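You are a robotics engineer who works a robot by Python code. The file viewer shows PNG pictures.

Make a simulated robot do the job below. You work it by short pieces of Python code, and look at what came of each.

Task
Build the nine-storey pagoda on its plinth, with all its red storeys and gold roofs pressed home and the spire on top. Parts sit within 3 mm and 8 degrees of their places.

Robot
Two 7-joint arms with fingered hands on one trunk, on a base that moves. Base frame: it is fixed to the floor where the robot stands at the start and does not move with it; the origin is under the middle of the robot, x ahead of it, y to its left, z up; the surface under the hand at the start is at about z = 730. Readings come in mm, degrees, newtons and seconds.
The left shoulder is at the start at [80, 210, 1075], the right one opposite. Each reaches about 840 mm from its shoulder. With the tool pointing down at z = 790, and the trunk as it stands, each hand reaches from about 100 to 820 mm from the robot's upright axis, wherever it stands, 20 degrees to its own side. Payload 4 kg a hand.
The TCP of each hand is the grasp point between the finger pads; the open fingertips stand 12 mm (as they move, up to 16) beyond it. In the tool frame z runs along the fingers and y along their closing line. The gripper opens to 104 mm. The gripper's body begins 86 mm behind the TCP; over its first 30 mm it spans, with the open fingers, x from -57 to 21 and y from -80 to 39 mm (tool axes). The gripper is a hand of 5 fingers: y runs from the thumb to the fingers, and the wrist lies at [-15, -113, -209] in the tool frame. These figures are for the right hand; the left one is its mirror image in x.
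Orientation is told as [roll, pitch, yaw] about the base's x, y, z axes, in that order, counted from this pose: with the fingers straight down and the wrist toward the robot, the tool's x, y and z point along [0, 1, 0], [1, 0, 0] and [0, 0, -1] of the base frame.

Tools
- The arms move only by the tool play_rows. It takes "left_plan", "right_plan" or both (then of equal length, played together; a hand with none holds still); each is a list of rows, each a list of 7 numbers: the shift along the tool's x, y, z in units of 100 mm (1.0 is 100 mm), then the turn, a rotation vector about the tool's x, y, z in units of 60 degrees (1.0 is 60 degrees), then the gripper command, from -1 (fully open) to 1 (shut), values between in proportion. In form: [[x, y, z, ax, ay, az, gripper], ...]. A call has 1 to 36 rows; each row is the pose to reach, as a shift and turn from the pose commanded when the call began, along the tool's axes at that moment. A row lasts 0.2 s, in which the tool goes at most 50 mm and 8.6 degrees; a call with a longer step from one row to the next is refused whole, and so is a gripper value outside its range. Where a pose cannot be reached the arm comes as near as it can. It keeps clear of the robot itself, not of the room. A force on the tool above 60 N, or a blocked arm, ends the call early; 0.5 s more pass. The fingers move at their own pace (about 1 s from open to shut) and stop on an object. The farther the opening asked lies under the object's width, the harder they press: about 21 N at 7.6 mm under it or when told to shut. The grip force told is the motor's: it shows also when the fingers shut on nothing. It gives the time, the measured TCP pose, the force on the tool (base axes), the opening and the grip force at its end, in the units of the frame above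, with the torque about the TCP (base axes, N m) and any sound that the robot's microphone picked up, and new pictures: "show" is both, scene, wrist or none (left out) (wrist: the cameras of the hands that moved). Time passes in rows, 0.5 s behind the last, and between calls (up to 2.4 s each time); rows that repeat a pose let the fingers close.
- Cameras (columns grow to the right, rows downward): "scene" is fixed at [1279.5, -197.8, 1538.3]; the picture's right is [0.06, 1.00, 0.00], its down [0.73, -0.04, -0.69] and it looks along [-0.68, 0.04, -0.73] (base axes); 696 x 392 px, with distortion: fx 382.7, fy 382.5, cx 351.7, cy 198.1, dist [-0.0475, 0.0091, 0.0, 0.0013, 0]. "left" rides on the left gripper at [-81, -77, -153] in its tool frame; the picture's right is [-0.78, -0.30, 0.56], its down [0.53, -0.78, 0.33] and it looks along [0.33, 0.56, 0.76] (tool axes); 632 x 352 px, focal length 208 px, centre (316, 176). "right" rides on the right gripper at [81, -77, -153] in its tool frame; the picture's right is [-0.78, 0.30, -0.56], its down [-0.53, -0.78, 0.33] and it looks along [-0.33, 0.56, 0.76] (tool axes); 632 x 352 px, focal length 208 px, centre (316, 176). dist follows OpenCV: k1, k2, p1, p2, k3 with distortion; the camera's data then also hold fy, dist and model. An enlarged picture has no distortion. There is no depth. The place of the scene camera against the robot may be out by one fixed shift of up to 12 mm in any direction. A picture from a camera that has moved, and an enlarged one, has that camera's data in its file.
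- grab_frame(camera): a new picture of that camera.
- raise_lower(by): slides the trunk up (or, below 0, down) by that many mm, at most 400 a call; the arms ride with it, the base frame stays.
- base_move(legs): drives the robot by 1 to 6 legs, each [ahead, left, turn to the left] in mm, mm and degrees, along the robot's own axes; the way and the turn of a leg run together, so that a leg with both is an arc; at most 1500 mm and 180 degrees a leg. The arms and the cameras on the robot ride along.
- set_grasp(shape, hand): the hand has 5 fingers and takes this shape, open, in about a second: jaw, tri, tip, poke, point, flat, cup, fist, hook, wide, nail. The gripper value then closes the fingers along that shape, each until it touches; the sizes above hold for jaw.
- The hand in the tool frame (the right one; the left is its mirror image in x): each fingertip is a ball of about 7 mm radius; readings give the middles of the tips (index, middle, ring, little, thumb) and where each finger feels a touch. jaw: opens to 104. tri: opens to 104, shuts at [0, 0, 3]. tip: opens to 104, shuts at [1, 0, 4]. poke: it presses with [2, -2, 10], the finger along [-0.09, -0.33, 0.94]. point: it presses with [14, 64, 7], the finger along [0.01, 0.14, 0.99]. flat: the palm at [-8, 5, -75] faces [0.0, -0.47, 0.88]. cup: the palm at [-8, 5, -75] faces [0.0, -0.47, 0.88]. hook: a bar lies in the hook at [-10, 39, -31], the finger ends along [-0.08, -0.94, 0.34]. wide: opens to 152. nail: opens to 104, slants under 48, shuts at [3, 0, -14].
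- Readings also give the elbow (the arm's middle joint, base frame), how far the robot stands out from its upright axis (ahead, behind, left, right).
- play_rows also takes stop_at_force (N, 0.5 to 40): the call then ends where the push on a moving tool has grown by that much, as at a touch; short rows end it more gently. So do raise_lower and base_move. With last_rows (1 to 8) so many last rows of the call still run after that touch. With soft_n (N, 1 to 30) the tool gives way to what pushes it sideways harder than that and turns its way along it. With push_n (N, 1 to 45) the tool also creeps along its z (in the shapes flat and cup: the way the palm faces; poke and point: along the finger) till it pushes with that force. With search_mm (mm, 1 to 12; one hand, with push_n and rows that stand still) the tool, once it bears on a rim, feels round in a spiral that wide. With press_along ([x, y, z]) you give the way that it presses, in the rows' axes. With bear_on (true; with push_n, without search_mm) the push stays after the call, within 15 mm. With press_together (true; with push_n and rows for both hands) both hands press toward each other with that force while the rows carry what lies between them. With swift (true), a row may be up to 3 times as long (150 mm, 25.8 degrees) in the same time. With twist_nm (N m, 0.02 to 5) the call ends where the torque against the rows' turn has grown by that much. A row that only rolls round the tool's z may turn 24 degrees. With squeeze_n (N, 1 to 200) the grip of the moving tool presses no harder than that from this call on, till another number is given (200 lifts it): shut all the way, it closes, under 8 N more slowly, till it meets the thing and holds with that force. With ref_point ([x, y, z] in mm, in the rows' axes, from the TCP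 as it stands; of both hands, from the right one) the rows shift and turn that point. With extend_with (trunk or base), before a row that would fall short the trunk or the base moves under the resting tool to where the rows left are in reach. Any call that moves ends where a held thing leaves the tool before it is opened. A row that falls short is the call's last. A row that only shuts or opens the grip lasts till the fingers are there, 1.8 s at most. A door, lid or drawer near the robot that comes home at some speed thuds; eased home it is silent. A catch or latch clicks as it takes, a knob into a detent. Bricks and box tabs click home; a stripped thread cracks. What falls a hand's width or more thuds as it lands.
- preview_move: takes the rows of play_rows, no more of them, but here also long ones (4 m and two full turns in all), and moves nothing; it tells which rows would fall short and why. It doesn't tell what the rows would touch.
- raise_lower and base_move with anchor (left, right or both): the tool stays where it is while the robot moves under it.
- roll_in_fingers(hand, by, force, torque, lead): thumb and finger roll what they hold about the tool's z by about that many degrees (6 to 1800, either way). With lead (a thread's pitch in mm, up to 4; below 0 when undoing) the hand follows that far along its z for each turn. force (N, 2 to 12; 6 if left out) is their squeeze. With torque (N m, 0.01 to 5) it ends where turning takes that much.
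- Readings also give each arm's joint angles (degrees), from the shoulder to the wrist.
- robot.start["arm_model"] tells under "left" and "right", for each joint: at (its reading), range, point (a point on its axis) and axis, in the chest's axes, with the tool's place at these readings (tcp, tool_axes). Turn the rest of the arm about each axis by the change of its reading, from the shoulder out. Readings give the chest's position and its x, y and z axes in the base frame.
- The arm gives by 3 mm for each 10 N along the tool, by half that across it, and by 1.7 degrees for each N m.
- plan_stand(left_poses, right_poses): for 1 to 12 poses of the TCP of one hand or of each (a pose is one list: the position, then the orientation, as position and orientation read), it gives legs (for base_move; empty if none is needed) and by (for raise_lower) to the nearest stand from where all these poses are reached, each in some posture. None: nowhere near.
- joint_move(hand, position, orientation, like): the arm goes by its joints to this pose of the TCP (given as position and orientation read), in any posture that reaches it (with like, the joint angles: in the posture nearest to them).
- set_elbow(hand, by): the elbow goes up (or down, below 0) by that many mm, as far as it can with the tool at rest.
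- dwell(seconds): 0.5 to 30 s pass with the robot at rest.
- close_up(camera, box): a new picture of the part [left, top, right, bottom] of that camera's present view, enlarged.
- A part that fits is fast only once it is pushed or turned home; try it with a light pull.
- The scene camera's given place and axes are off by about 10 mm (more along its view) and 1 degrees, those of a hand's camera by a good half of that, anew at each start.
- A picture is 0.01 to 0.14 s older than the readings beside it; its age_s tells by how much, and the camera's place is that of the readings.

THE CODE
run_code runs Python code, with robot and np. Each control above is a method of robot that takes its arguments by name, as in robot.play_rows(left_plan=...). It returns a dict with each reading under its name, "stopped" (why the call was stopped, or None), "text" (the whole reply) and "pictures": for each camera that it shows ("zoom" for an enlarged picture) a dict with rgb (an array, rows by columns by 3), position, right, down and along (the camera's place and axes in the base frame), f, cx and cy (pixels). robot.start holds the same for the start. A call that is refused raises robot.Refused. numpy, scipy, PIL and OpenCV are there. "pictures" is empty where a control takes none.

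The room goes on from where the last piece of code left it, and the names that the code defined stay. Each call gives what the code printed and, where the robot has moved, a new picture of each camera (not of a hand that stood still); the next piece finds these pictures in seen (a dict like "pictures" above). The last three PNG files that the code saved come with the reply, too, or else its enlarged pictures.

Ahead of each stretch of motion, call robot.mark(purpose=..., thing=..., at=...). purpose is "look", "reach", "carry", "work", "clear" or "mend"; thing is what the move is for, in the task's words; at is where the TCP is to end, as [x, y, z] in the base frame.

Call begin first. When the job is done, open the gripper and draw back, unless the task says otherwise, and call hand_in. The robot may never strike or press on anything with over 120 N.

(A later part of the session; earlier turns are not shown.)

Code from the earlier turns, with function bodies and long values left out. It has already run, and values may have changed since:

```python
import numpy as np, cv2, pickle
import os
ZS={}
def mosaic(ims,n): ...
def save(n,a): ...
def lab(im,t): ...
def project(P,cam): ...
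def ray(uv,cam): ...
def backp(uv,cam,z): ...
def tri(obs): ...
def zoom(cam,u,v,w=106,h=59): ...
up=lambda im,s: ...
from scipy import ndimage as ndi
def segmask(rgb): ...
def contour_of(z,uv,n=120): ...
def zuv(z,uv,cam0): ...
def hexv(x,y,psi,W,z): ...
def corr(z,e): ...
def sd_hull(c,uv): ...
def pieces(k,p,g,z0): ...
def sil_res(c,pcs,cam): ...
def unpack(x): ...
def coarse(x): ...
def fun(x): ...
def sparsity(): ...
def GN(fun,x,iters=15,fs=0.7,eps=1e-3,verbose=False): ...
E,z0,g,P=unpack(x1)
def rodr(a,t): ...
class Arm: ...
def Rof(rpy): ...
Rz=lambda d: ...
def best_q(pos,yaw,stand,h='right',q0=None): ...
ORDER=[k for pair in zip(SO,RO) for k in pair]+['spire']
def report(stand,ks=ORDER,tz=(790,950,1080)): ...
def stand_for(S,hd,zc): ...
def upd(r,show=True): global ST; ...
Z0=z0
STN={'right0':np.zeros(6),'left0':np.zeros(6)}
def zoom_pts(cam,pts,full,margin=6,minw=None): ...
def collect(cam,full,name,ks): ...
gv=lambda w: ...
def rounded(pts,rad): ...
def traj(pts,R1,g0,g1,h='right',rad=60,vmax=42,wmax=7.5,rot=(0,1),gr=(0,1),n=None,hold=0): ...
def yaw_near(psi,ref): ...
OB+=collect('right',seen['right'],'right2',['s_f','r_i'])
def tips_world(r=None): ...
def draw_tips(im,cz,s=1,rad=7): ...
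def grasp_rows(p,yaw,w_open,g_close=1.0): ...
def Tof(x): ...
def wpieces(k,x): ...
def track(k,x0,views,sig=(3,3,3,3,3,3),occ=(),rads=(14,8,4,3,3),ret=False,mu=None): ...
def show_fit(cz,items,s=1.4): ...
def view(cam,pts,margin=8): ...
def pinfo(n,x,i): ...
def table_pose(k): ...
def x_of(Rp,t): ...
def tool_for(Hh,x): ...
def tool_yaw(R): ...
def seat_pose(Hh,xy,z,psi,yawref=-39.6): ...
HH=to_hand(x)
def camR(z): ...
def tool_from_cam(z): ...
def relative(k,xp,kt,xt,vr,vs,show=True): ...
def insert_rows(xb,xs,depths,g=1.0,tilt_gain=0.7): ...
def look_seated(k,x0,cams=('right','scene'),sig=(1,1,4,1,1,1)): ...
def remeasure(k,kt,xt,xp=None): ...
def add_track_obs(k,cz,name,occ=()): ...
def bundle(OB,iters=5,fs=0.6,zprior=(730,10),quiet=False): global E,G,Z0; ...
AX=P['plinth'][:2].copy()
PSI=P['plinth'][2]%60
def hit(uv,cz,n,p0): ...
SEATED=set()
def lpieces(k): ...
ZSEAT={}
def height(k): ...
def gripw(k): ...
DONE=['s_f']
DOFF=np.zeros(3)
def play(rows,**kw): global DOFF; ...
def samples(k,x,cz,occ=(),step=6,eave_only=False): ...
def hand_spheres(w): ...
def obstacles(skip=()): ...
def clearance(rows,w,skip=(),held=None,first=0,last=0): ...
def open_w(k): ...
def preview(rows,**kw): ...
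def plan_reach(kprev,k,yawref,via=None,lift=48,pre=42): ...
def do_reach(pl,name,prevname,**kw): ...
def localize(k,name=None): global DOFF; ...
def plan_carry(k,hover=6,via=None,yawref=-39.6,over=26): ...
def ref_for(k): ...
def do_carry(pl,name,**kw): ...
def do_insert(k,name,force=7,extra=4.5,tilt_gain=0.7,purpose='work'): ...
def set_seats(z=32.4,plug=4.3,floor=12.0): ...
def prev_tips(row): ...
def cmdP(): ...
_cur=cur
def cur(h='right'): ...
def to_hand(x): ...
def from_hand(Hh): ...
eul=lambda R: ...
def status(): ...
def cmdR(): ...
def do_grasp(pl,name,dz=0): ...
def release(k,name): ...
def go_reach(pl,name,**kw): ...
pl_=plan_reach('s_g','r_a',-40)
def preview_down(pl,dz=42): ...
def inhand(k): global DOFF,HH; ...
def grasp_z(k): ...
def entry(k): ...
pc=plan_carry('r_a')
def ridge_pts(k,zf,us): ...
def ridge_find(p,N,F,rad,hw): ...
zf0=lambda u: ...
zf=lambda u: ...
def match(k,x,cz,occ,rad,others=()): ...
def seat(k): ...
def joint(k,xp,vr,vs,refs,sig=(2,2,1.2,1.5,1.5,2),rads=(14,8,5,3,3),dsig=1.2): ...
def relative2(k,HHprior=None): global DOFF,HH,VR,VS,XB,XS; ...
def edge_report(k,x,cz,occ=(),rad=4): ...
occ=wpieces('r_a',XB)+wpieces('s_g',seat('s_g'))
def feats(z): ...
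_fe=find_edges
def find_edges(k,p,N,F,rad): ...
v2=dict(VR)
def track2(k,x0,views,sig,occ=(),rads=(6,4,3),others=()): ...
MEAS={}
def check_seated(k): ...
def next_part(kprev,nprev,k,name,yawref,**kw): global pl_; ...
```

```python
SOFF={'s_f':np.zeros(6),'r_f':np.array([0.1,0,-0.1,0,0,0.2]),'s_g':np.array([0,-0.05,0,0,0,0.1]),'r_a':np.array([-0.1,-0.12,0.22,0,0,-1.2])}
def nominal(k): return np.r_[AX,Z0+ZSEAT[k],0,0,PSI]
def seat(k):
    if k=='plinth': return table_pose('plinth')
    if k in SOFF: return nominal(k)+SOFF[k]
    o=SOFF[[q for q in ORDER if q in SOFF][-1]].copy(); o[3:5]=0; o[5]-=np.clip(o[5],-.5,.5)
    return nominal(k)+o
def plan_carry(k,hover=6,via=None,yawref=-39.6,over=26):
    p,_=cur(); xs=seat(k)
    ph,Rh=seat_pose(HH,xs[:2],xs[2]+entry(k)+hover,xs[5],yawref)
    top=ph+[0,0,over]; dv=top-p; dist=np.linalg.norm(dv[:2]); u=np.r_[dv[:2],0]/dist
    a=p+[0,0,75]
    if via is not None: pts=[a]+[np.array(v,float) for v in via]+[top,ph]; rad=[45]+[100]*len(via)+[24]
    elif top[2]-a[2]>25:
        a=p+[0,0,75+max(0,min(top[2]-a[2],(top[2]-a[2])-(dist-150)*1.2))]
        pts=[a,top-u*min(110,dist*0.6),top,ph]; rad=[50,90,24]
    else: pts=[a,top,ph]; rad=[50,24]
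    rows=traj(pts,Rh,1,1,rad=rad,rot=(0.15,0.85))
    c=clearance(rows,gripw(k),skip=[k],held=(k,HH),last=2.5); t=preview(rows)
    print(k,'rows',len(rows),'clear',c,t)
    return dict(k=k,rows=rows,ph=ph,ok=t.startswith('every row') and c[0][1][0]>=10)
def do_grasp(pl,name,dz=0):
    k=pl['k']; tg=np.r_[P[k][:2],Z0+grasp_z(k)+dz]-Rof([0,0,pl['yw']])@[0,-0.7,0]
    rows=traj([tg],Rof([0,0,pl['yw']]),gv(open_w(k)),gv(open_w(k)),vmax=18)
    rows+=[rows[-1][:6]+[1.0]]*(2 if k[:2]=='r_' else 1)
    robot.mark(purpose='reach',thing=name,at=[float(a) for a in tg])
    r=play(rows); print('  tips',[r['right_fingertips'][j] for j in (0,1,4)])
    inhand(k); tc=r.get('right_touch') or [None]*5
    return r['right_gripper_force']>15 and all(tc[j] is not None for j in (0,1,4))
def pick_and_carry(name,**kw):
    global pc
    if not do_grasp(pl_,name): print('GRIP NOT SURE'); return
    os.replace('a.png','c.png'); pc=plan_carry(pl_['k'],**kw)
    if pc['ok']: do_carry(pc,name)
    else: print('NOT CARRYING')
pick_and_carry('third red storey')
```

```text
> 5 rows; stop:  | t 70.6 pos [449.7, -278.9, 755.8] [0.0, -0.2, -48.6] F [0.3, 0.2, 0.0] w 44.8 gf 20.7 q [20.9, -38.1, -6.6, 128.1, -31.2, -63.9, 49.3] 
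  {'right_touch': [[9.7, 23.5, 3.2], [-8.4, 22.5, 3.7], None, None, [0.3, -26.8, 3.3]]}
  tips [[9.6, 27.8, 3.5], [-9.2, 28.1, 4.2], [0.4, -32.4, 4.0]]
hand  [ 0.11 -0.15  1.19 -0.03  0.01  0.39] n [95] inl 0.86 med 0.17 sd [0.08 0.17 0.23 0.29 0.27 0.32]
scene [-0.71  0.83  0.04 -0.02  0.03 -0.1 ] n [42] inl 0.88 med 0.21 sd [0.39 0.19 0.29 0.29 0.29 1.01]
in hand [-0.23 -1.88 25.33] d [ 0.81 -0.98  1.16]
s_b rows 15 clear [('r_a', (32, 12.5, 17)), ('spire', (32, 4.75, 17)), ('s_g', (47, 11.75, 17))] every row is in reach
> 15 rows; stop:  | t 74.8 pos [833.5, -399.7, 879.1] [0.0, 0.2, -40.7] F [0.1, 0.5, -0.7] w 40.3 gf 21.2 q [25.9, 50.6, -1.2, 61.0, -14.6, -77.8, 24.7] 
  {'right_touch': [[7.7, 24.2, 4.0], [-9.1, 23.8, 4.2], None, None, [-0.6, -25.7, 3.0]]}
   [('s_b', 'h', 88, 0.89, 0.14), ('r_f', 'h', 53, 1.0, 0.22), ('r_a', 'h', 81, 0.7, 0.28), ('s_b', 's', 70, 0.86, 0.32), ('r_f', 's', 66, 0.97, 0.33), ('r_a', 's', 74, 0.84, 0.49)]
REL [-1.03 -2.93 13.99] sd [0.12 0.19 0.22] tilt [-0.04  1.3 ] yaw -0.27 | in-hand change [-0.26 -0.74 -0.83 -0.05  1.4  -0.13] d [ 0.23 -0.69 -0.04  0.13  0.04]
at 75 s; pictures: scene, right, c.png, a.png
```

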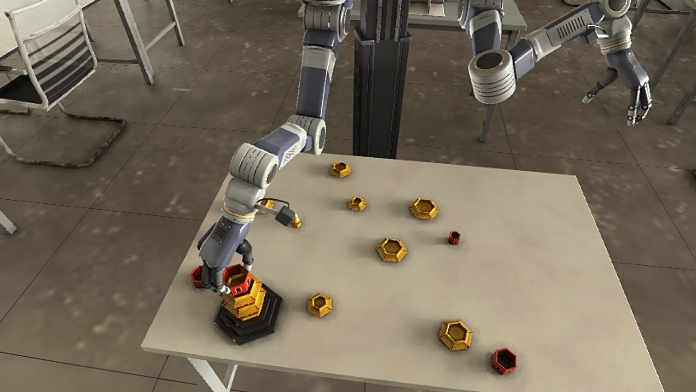

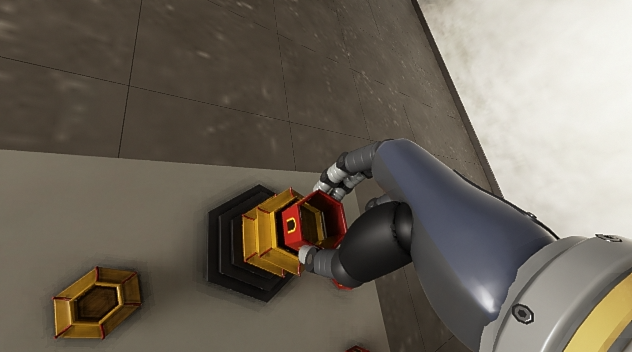

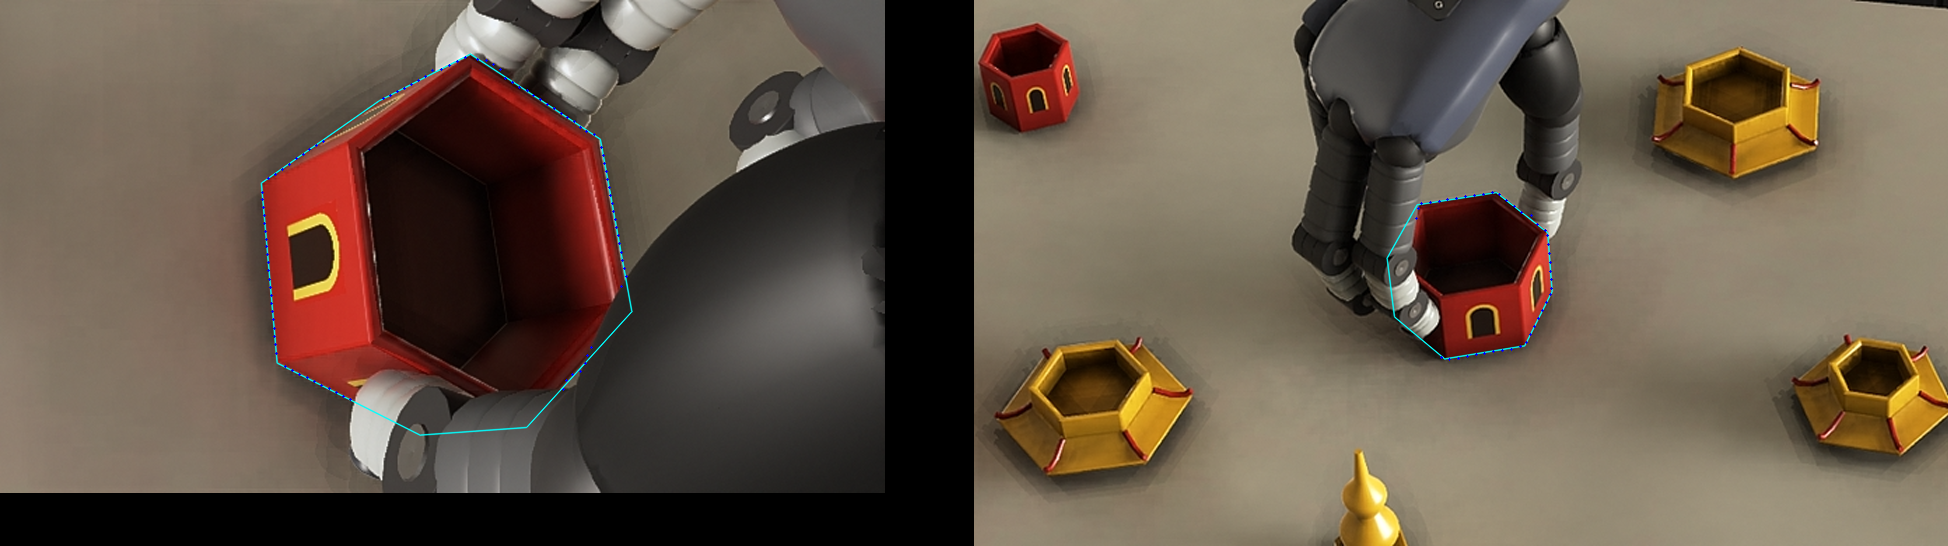

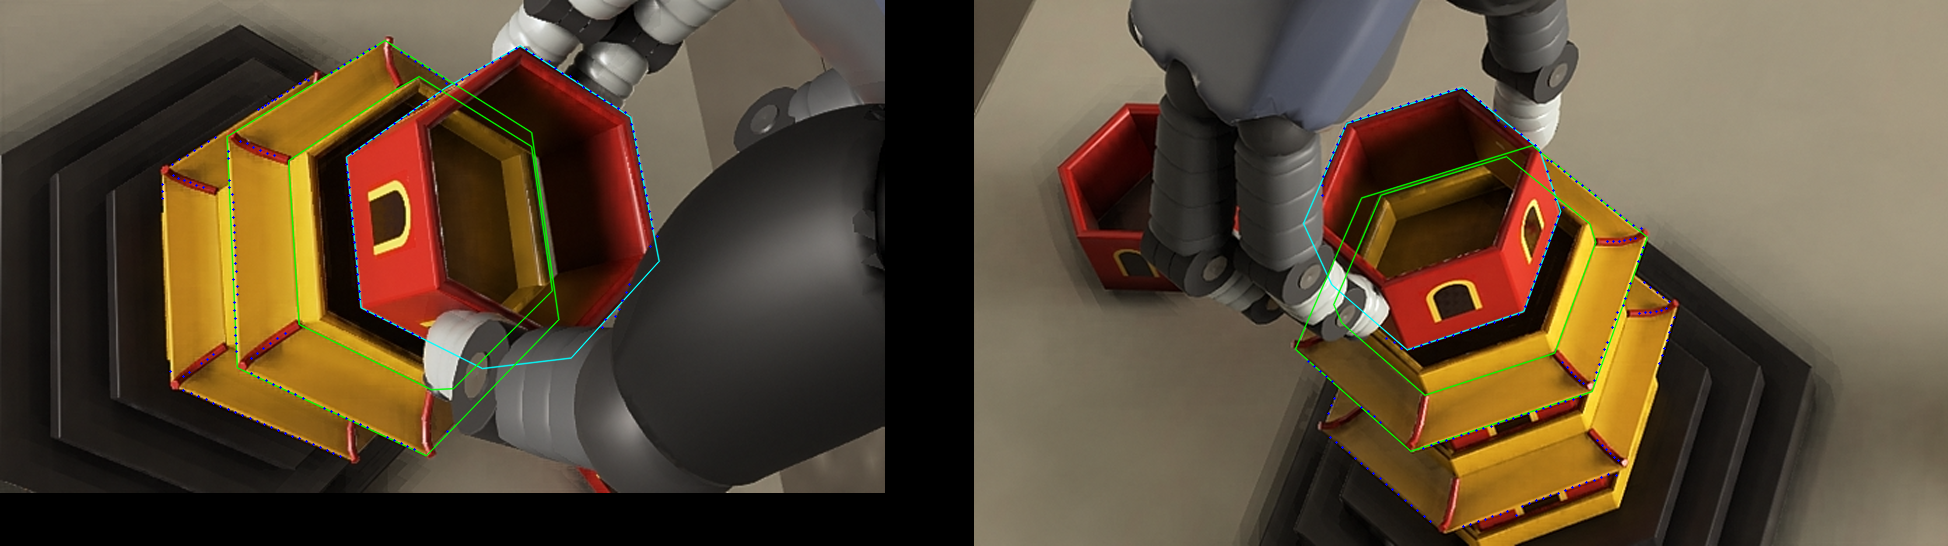

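```python
def insert_and_check(k,name,**kw):
    kw.setdefault('tilt_gain',0.85 if k[:2]=='r_' else 0.5)
    r=do_insert(k,name,**kw); snap=r.get('heard')=='snap'
    if snap and k[:2]=='s_': SEATED.add(k)
    relative2(k)
    if snap and abs(XB[2]-XS[2])<1.2:
        o=XB-nominal(k); o[5]=(o[5]+30)%60-30; o[3:5]=0; print('offset from nominal',o.round(2))
        prev=seat(k)-nominal(k); o[:3]=prev[:3]+np.clip(o[:3]-prev[:3],-.5,.5)*0.8; SOFF[k]=o; return True
    print('NOT HOME?'); return False
def check_seated(k):
    x0=seat(k); v=view('scene',np.vstack(wpieces(k,x0)),margin=10)
    oth=[wpieces(q,seat(q))[0] for q in ['plinth']+DONE if q[:2]!='s_' and q!=k]
    x,i=track2(k,x0,[v],(.2,.2,.25,.3,.3,.6),others=oth); pinfo('seated '+k,x-nominal(k),i)
    if i['inl']>0.7: SOFF[k]=x-nominal(k)
    return show_fit(v,[(k,x,i)])
ok=insert_and_check('s_b','third red storey'); print(ST['right_elbow'])
```

```text
> 10 rows; stop: stopped in row 7 (right hand): the force on the tool changed by as much as was asked; the  | t 76.7 pos [834.5, -396.4, 871.9] [0.3, -0.5, -40.8] F [0.4, -0.1, -1.0] w 40.3 gf 21.0 q [25.5, 49.4, -1.3, 61.1, -14.9, -76.4, 25.7] 
  {'right_touch': [[7.5, 24.5, 3.3], [-8.9, 23.8, 4.1], None, None, [-0.5, -26.3, 2.5]]}
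gap was 14.0 went down about 7.9 HEARD None
   [('s_b', 'h', 91, 0.43, 1.45), ('r_f', 'h', 61, 1.0, 0.15), ('r_a', 'h', 81, 0.67, 0.64), ('s_b', 's', 71, 0.61, 0.83), ('r_f', 's', 63, 0.98, 0.29), ('r_a', 's', 70, 0.81, 0.55)]
REL [1.05 1.98 6.62] sd [0.19 0.26 0.31] tilt [ 1.98 -0.02] yaw 0.14 | in-hand change [ 0.61  1.02  0.57  2.09 -0.77  0.4 ] d [1.1  0.91 0.48 0.08 0.05]
NOT HOME?
[466.1, -265.3, 960.4]
at 77 s; pictures: scene, right, a.png
```

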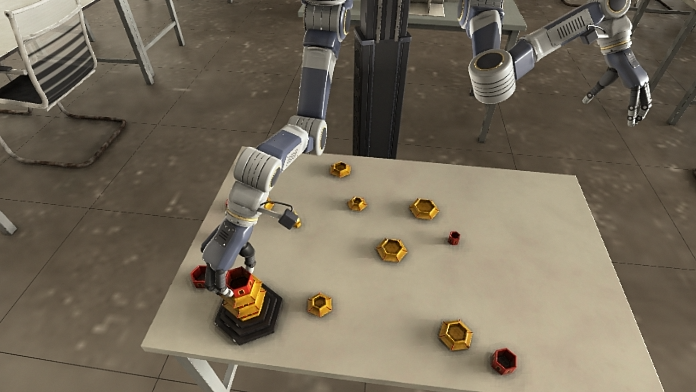

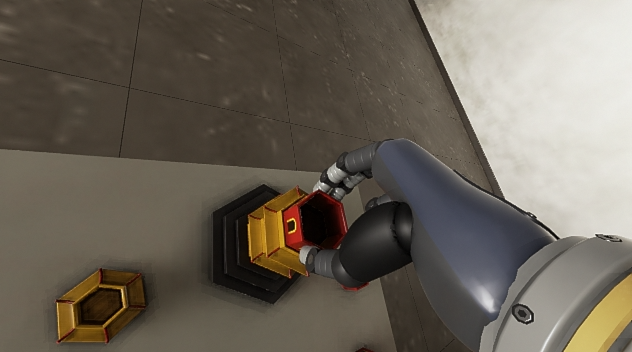

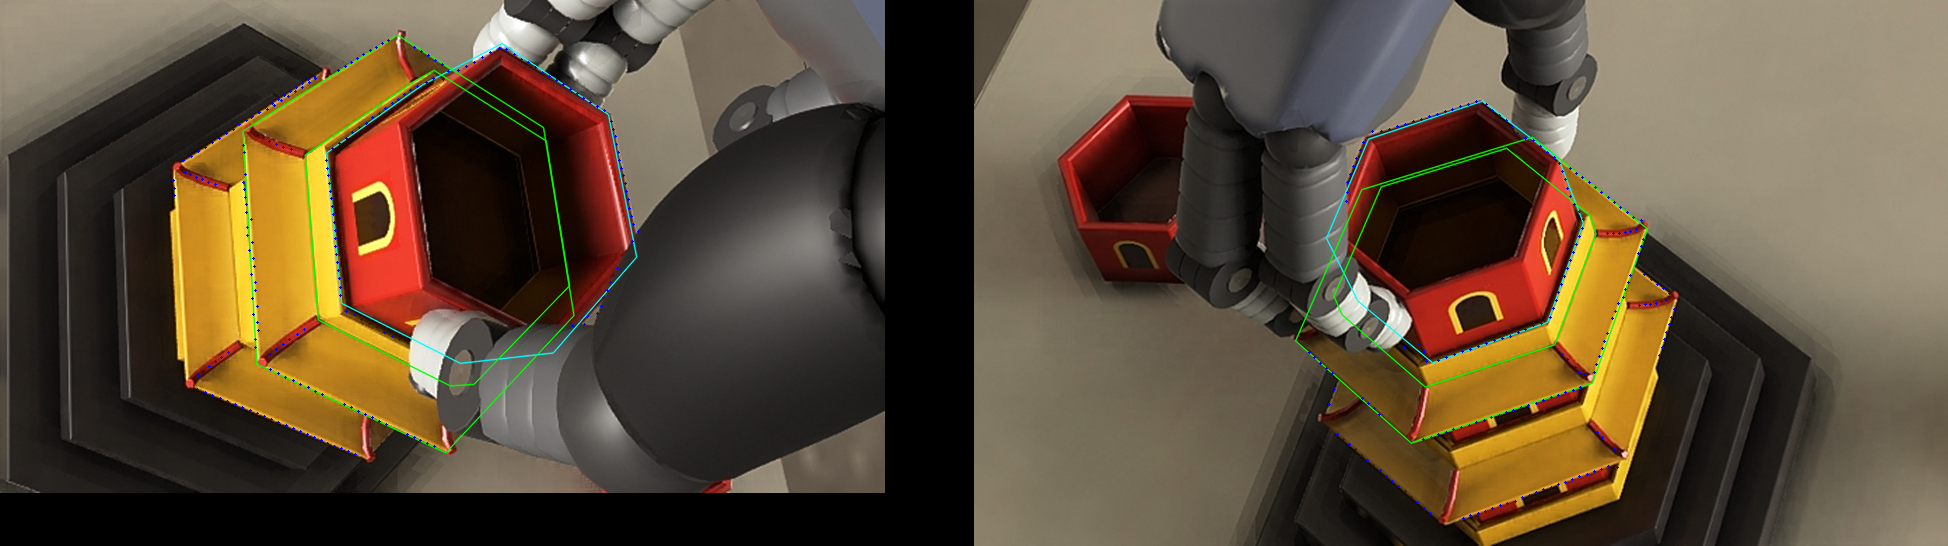

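```python
DOFF=np.zeros(3)
xp=from_hand(HH)-[0.61,1.02,0.57,2.09,-0.77,0.4]; HHh=to_hand(xp)
def measure_at_rim(k,Hp):
    global HH,XB,XS,DOFF,VR,VS
    if k[:2]=='s_': SEATED.add(k)
    DOFF=np.zeros(3); xp=from_hand(Hp); refs=([q for q in ['plinth']+DONE if q[:2]!='s_'])[-2:]
    pts=np.vstack(wpieces(k,xp)+wpieces(refs[-1],seat(refs[-1]))); VR=view('right',pts); VS=view('scene',pts)
    xb,y,sd=joint(k,xp,VR,VS,refs,sig=(1,1,1,.5,.5,1)); xs=seat(k); SEATED.discard(k)
    print('REL',(xb-xs)[:3].round(2),'sd',sd.round(2),'tilt',xb[3:5].round(2),'yaw',((xb[5]-xs[5]+30)%60-30).round(2),'| in-hand change',(y[:6]-xp).round(2),'d',y[6:].round(2))
    HH=to_hand(y[:6]); DOFF=y[6:9]; XB,XS=xb,xs
measure_at_rim('s_b',HHh); status()
z1=zoom('right',295,222); save('b.png',mosaic([up(z1['rgb'],2),up(VS['rgb'][50:330,200:500],2.5)],2))
```

```text
[('s_b', 'h', 45, 0.8, 0.23), ('r_f', 'h', 59, 1.0, 0.18), ('r_a', 'h', 81, 0.74, 0.56), ('s_b', 's', 38, 0.84, 0.2), ('r_f', 's', 64, 0.97, 0.33), ('r_a', 's', 71, 0.83, 0.53)]
REL [0.22 0.54 6.11] sd [0.16 0.21 0.23] tilt [-0.03  0.8 ] yaw 0.36 | in-hand change [-0.21 -0.46 -0.1   0.08  0.06  0.62] d [1.11 0.87 0.31 0.08 0.05]
cmd [ 835.25 -394.6   872.5 ] [  0.45  -0.45 -40.42] | seen [ 835.3  -395.33  872.44] [  0.36  -0.48 -40.83]
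at 77 s; pictures: scene, a.png
```

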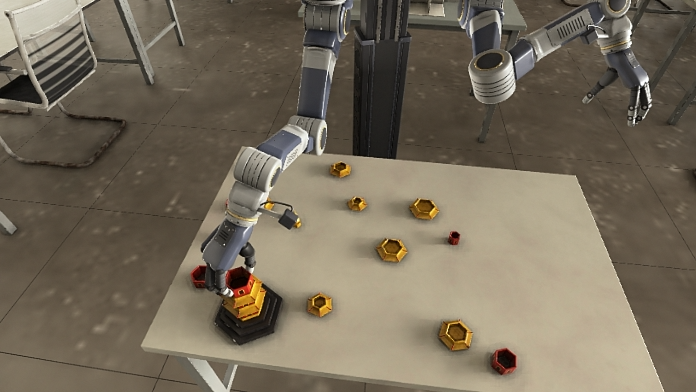

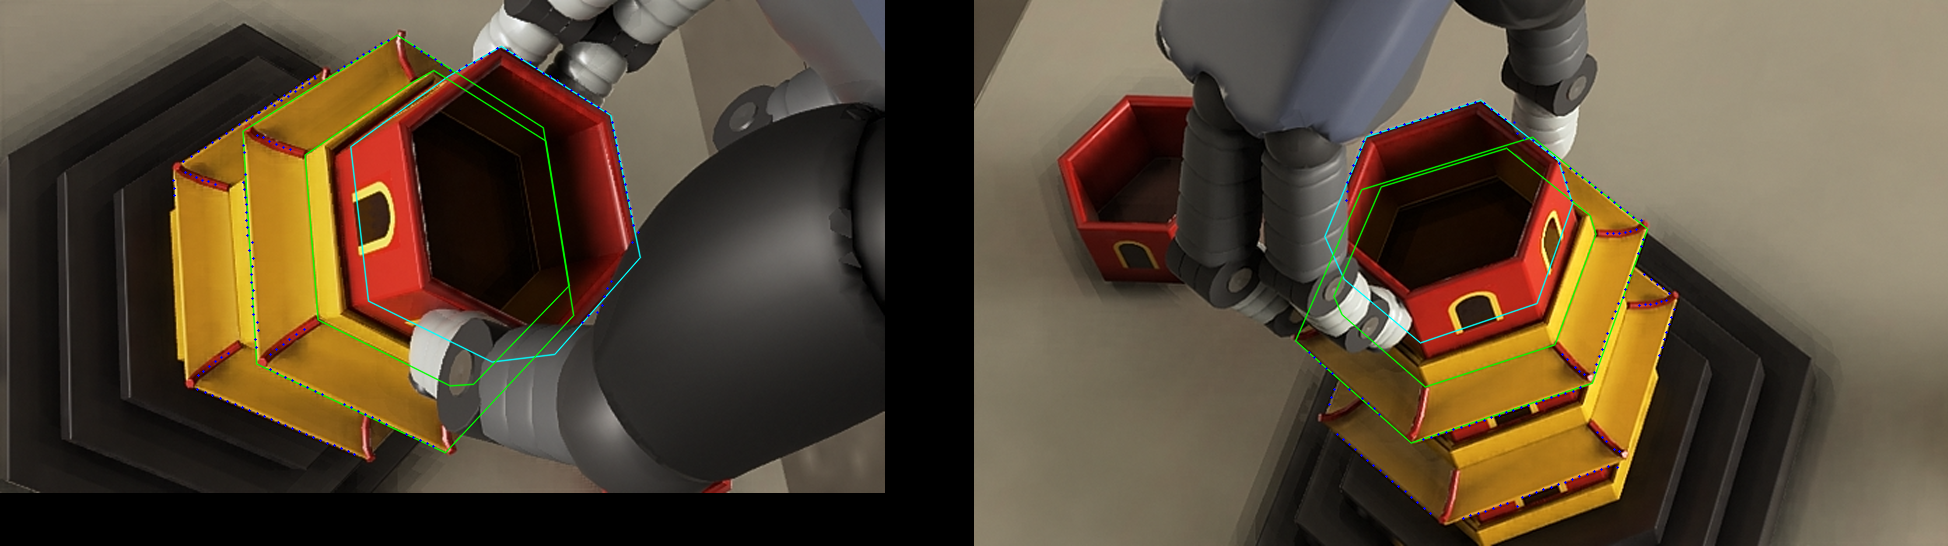

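```python
def seat(k):
    if k=='plinth': return table_pose('plinth')
    if k in SOFF: return nominal(k)+SOFF[k]
    o=SOFF[[q for q in ORDER if q in SOFF][-1]].copy(); o[3:5]=0
    if abs(o[5])>2: o[5]-=0.3*np.sign(o[5])
    return nominal(k)+o
XS=seat('s_b')
ok=insert_and_check('s_b','third red storey',force=9,extra=5.5)
```

```text
> 8 rows; stop:  | t 78.5 pos [834.2, -396.0, 865.3] [0.7, -1.0, -41.3] F [-2.1, -2.5, 6.1] w 40.3 gf 21.0 q [25.4, 48.5, -1.3, 60.9, -15.4, -74.9, 26.9] 
  {'right_touch': [[7.9, 24.1, 3.6], [-9.2, 23.8, 4.0], None, None, [0.0, -26.0, 3.6]], 'heard': 'snap'}
gap was 6.1 went down about 7.3 HEARD snap
   [('s_b', 'h', 43, 0.81, 0.26), ('r_f', 'h', 55, 0.98, 0.23), ('r_a', 'h', 82, 0.66, 0.53), ('s_b', 's', 38, 0.82, 0.12), ('r_f', 's', 65, 0.95, 0.28), ('r_a', 's', 71, 0.66, 0.65)]
REL [0.24 0.5  0.21] sd [0.23 0.31 0.25] tilt [ 0.6  -0.08] yaw -0.02 | in-hand change [-0.12  0.28  0.39  0.73 -0.2  -0.3 ] d [-0.51 -0.51 -1.11  0.03 -0.05]
offset from nominal [ 0.14  0.38  0.43  0.    0.   -1.22]
at 79 s; pictures: scene, right, a.png
```

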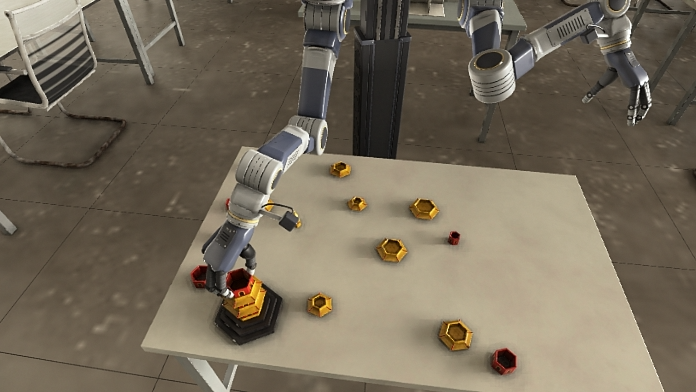

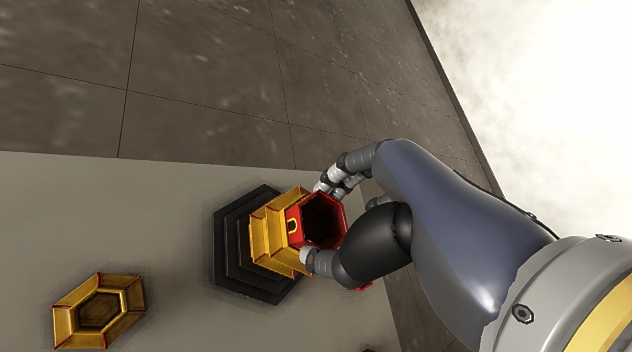

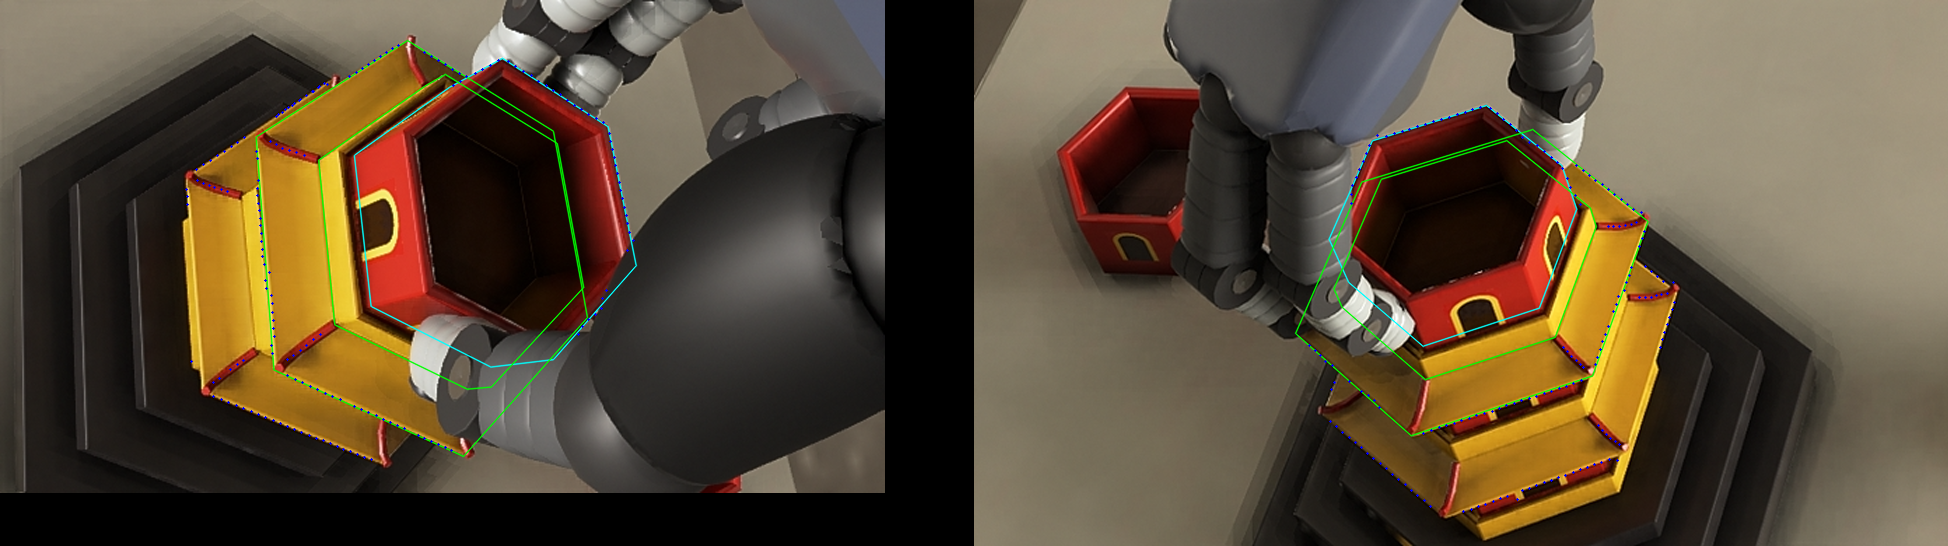

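```python
def release(k,name):
    if k not in DONE: DONE.append(k)
    if k[:2]=='s_': SEATED.add(k)
    dz=0.
    if not ST['stopped']: dz=float(np.clip(_cur()[0][2]-1.0-cmdP()[2],0,5))
    robot.mark(purpose='clear',thing=name,at=[float(a) for a in _cur()[0]])
    return play([[0,0,-dz/100,0,0,0,gv(gripw(k)+16)]])
release('s_b','third red storey')
pl_=plan_reach('s_b','r_e',-10)
pL,RL=cur('left'); SL=np.array([182,205,0.]); ang=38
arc=[SL+Rz(a)@(pL-SL) for a in (ang/2,ang)]
lp=traj(arc,Rz(ang)@RL,-1,-1,h='left',n=len(pl_['rows']),rad=150)
print(preview(pl_['rows'],left_plan=lp)); print(preview_down(pl_))
```

```text
> 1 rows; stop:  | t 79.2 pos [835.9, -395.0, 863.9] [0.7, -0.8, -41.3] F [0.6, 0.0, -0.3] w 46.9 gf 0.1 q [25.4, 48.6, -1.2, 61.0, -15.3, -75.2, 26.8] 
  {'right_touch': [None, [-9.0, 23.7, 4.2], None, None, None]}
r_e yaw -10.9 rows 18 clear [('s_b', (25, 2.5, 0)), ('r_e', (32, 18.0, 0)), ('r_a', (47, 2.5, 0))] every row is in reach
every row is in reach
every row is in reach
at 79 s; pictures: scene, right
```

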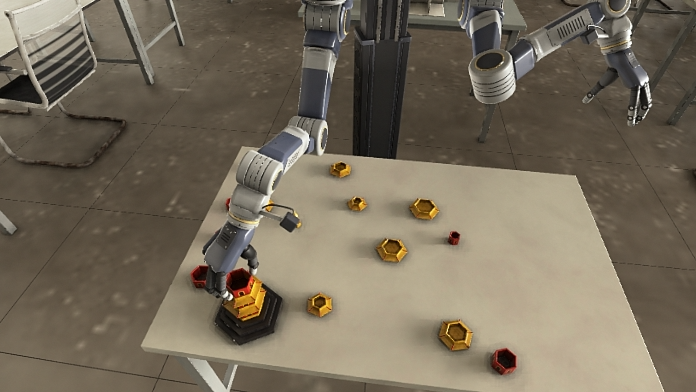

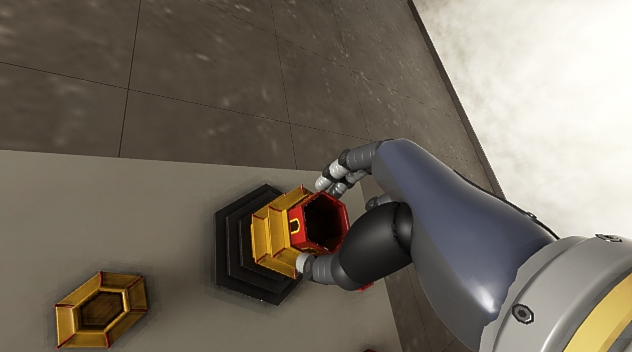

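```python
go_reach(pl_,'third gold roof',left_plan=lp); print(ST['right_elbow'],ST['left_elbow'],ST['left_position'])
```

```text
> 18 rows; stop:  | t 84.3 pos [530.9, 53.6, 794.2] [0.1, 0.0, -11.0] F [0.0, 0.0, -0.1] w 69.6 gf 0.1 q [-23.2, 12.3, -31.0, 101.1, -29.8, -99.7, 67.1] 
  {}
on table r_e [ 0.   -0.83 -0.14 -0.01  0.03 -0.08] n [119] inl 0.96 med 0.14 sd [0.09 0.12 0.3  0.1  0.1  0.22]
seated s_b [ 0.08  0.07  0.51  0.15  0.01 -1.14] n [47] inl 0.94 med 0.21 sd [0.15 0.13 0.2  0.27 0.28 0.44]
at [530.4  54.5 794. ] aim [530.2  56.3 794.7]
[305.7, -189.4, 873.7] [450.5, 345.9, 1145.2] [267.0, 609.7, 1038.6]
at 84 s; pictures: scene, right, left, b.png
```

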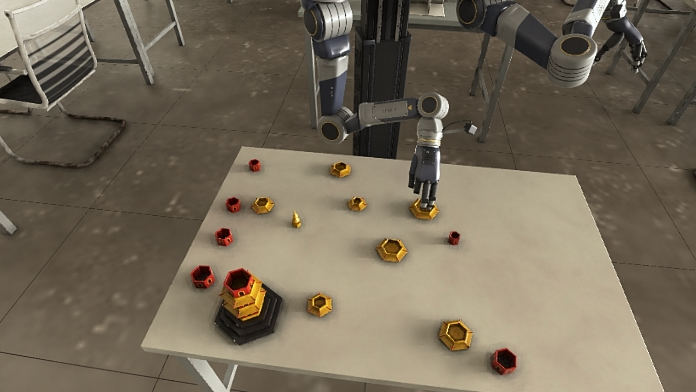

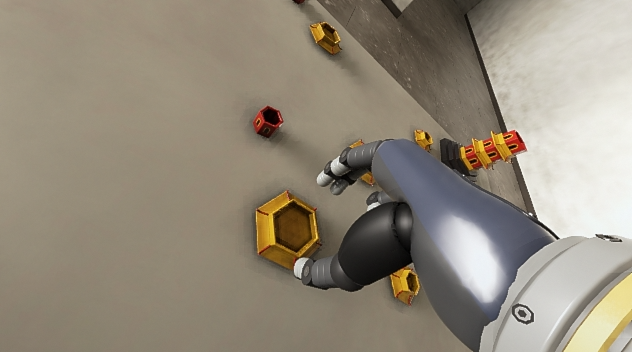

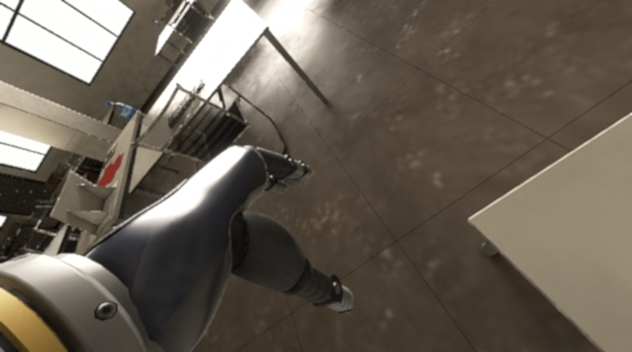

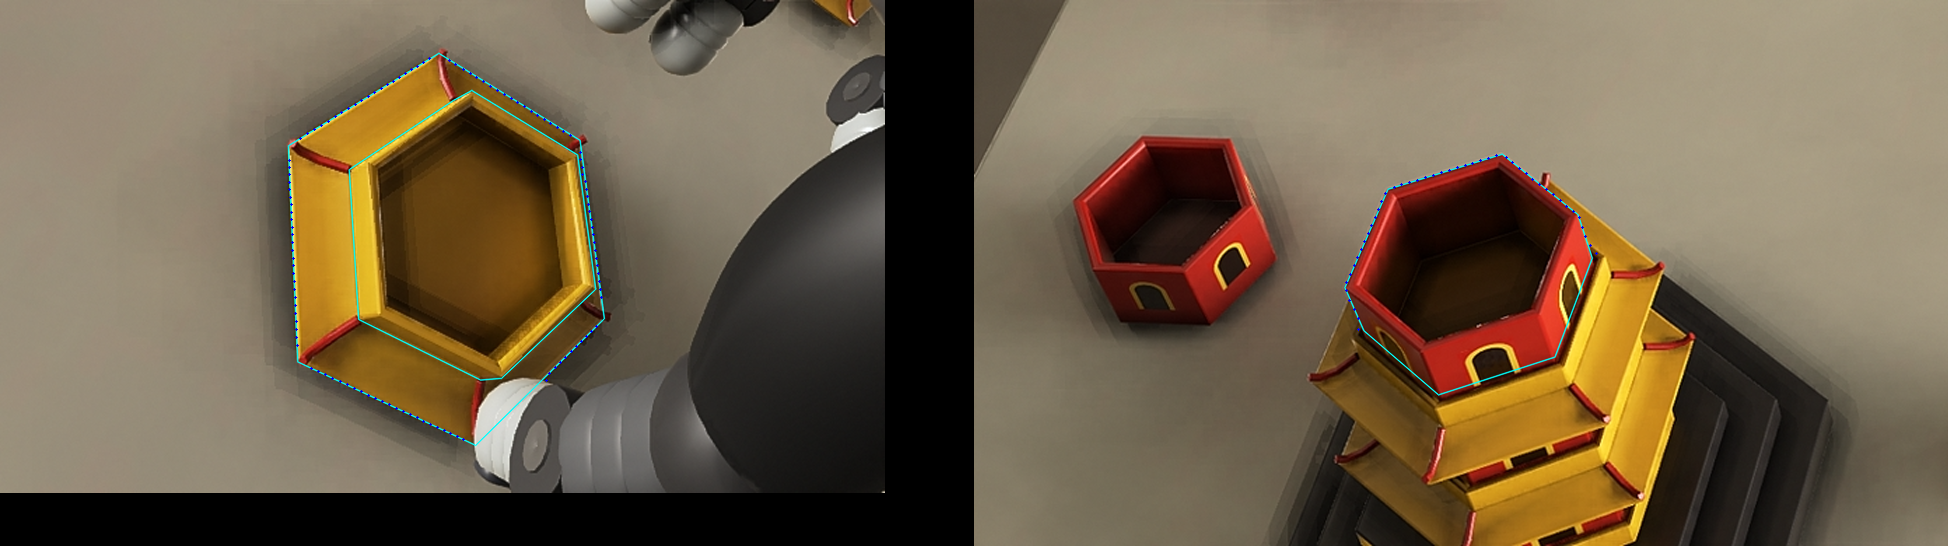

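```python
z=zoom('right',487,150); save('d.png',up(z['rgb'],2))
def plan_carry(k,hover=6,via=None,yawref=-39.6,over=26,ff=(0.3,1.3)):
    p,_=cur(); xs=seat(k)
    ph,Rh=seat_pose(HH,xs[:2]+ff,xs[2]+entry(k)+hover,xs[5],yawref)
    top=ph+[0,0,over]; dv=top-p; dist=np.linalg.norm(dv[:2]); u=np.r_[dv[:2],0]/dist
    a=p+[0,0,75]
    if via is not None: pts=[a]+[np.array(v,float) for v in via]+[top,ph]; rad=[45]+[100]*len(via)+[24]
    elif top[2]-a[2]>25:
        a=p+[0,0,75+max(0,min(top[2]-a[2],(top[2]-a[2])-(dist-150)*1.2))]
        pts=[a,top-u*min(110,dist*0.6),top,ph]; rad=[50,90,24]
    else: pts=[a,top,ph]; rad=[50,24]
    rows=traj(pts,Rh,1,1,rad=rad,rot=(0.15,0.85))
    c=clearance(rows,gripw(k),skip=[k],held=(k,HH),last=2.5); t=preview(rows)
    print(k,'rows',len(rows),'clear',c,t)
    return dict(k=k,rows=rows,ph=ph,ok=t.startswith('every row') and c[0][1][0]>=10)
pick_and_carry('third gold roof')
```

```text
> 6 rows; stop:  | t 87.1 pos [529.8, 55.1, 753.3] [0.1, 0.0, -11.0] F [1.1, -1.1, 0.1] w 46.3 gf 20.8 q [-22.7, 9.2, -31.0, 95.8, -30.9, -92.4, 70.6] 
  {'left_mean force': [0.14, 0.01, 0.07], 'right_mean force': [-0.02, -0.24, 0.29], 'right_touch': [[9.0, 24.0, 4.1], [-8.3, 24.2, 3.4], None, None, [-1.0, -26.8, 2.9]]}
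  tips [[8.4, 28.6, 4.3], [-9.0, 29.4, 3.5], [-0.4, -32.8, 3.1]]
hand  [ 0.64 -2.5  -0.83  0.13  0.04  0.11] n [80] inl 0.7 med 0.18 sd [0.31 0.27 0.6  0.28 0.27 0.33]
scene [-0.8   0.37  0.02  0.03  0.04  0.74] n [49] inl 0.82 med 0.34 sd [0.35 0.24 0.29 0.29 0.28 0.71]
in hand [ 0.17 -0.45 23.67] d [ 1.44 -2.87 -0.85]
r_e rows 18 clear [('s_b', (32, 14.5, 19)), ('r_a', (54, 15.5, 27)), ('s_h', (66, 0.0, 4))] every row is in reach
> 18 rows; stop:  | t 91.2 pos [835.0, -396.7, 898.4] [0.0, -0.4, -41.0] F [0.3, -0.6, -0.1] w 41.2 gf 20.9 q [25.3, 52.1, -0.7, 62.0, -15.2, -80.0, 24.4] 
  {'right_touch': [[8.1, 24.1, 4.0], [-8.1, 23.9, 3.4], None, None, [1.2, -27.8, 3.3]]}
   [('r_e', 'h', 64, 0.83, 0.24), ('r_f', 'h', 52, 1.0, 0.2), ('r_a', 'h', 65, 0.68, 0.27), ('r_e', 's', 66, 0.85, 0.2), ('r_f', 's', 58, 0.97, 0.31), ('r_a', 's', 71, 0.8, 0.59)]
REL [ 1.84  2.2  11.32] sd [0.12 0.13 0.25] tilt [ 1.93 -0.88] yaw -1.66 | in-hand change [ 0.2   2.57  1.14  1.92 -0.82 -1.7 ] d [ 0.04  0.22  0.53  0.08 -0.03]
at 91 s; pictures: scene, right, d.png, c.png, a.png
```

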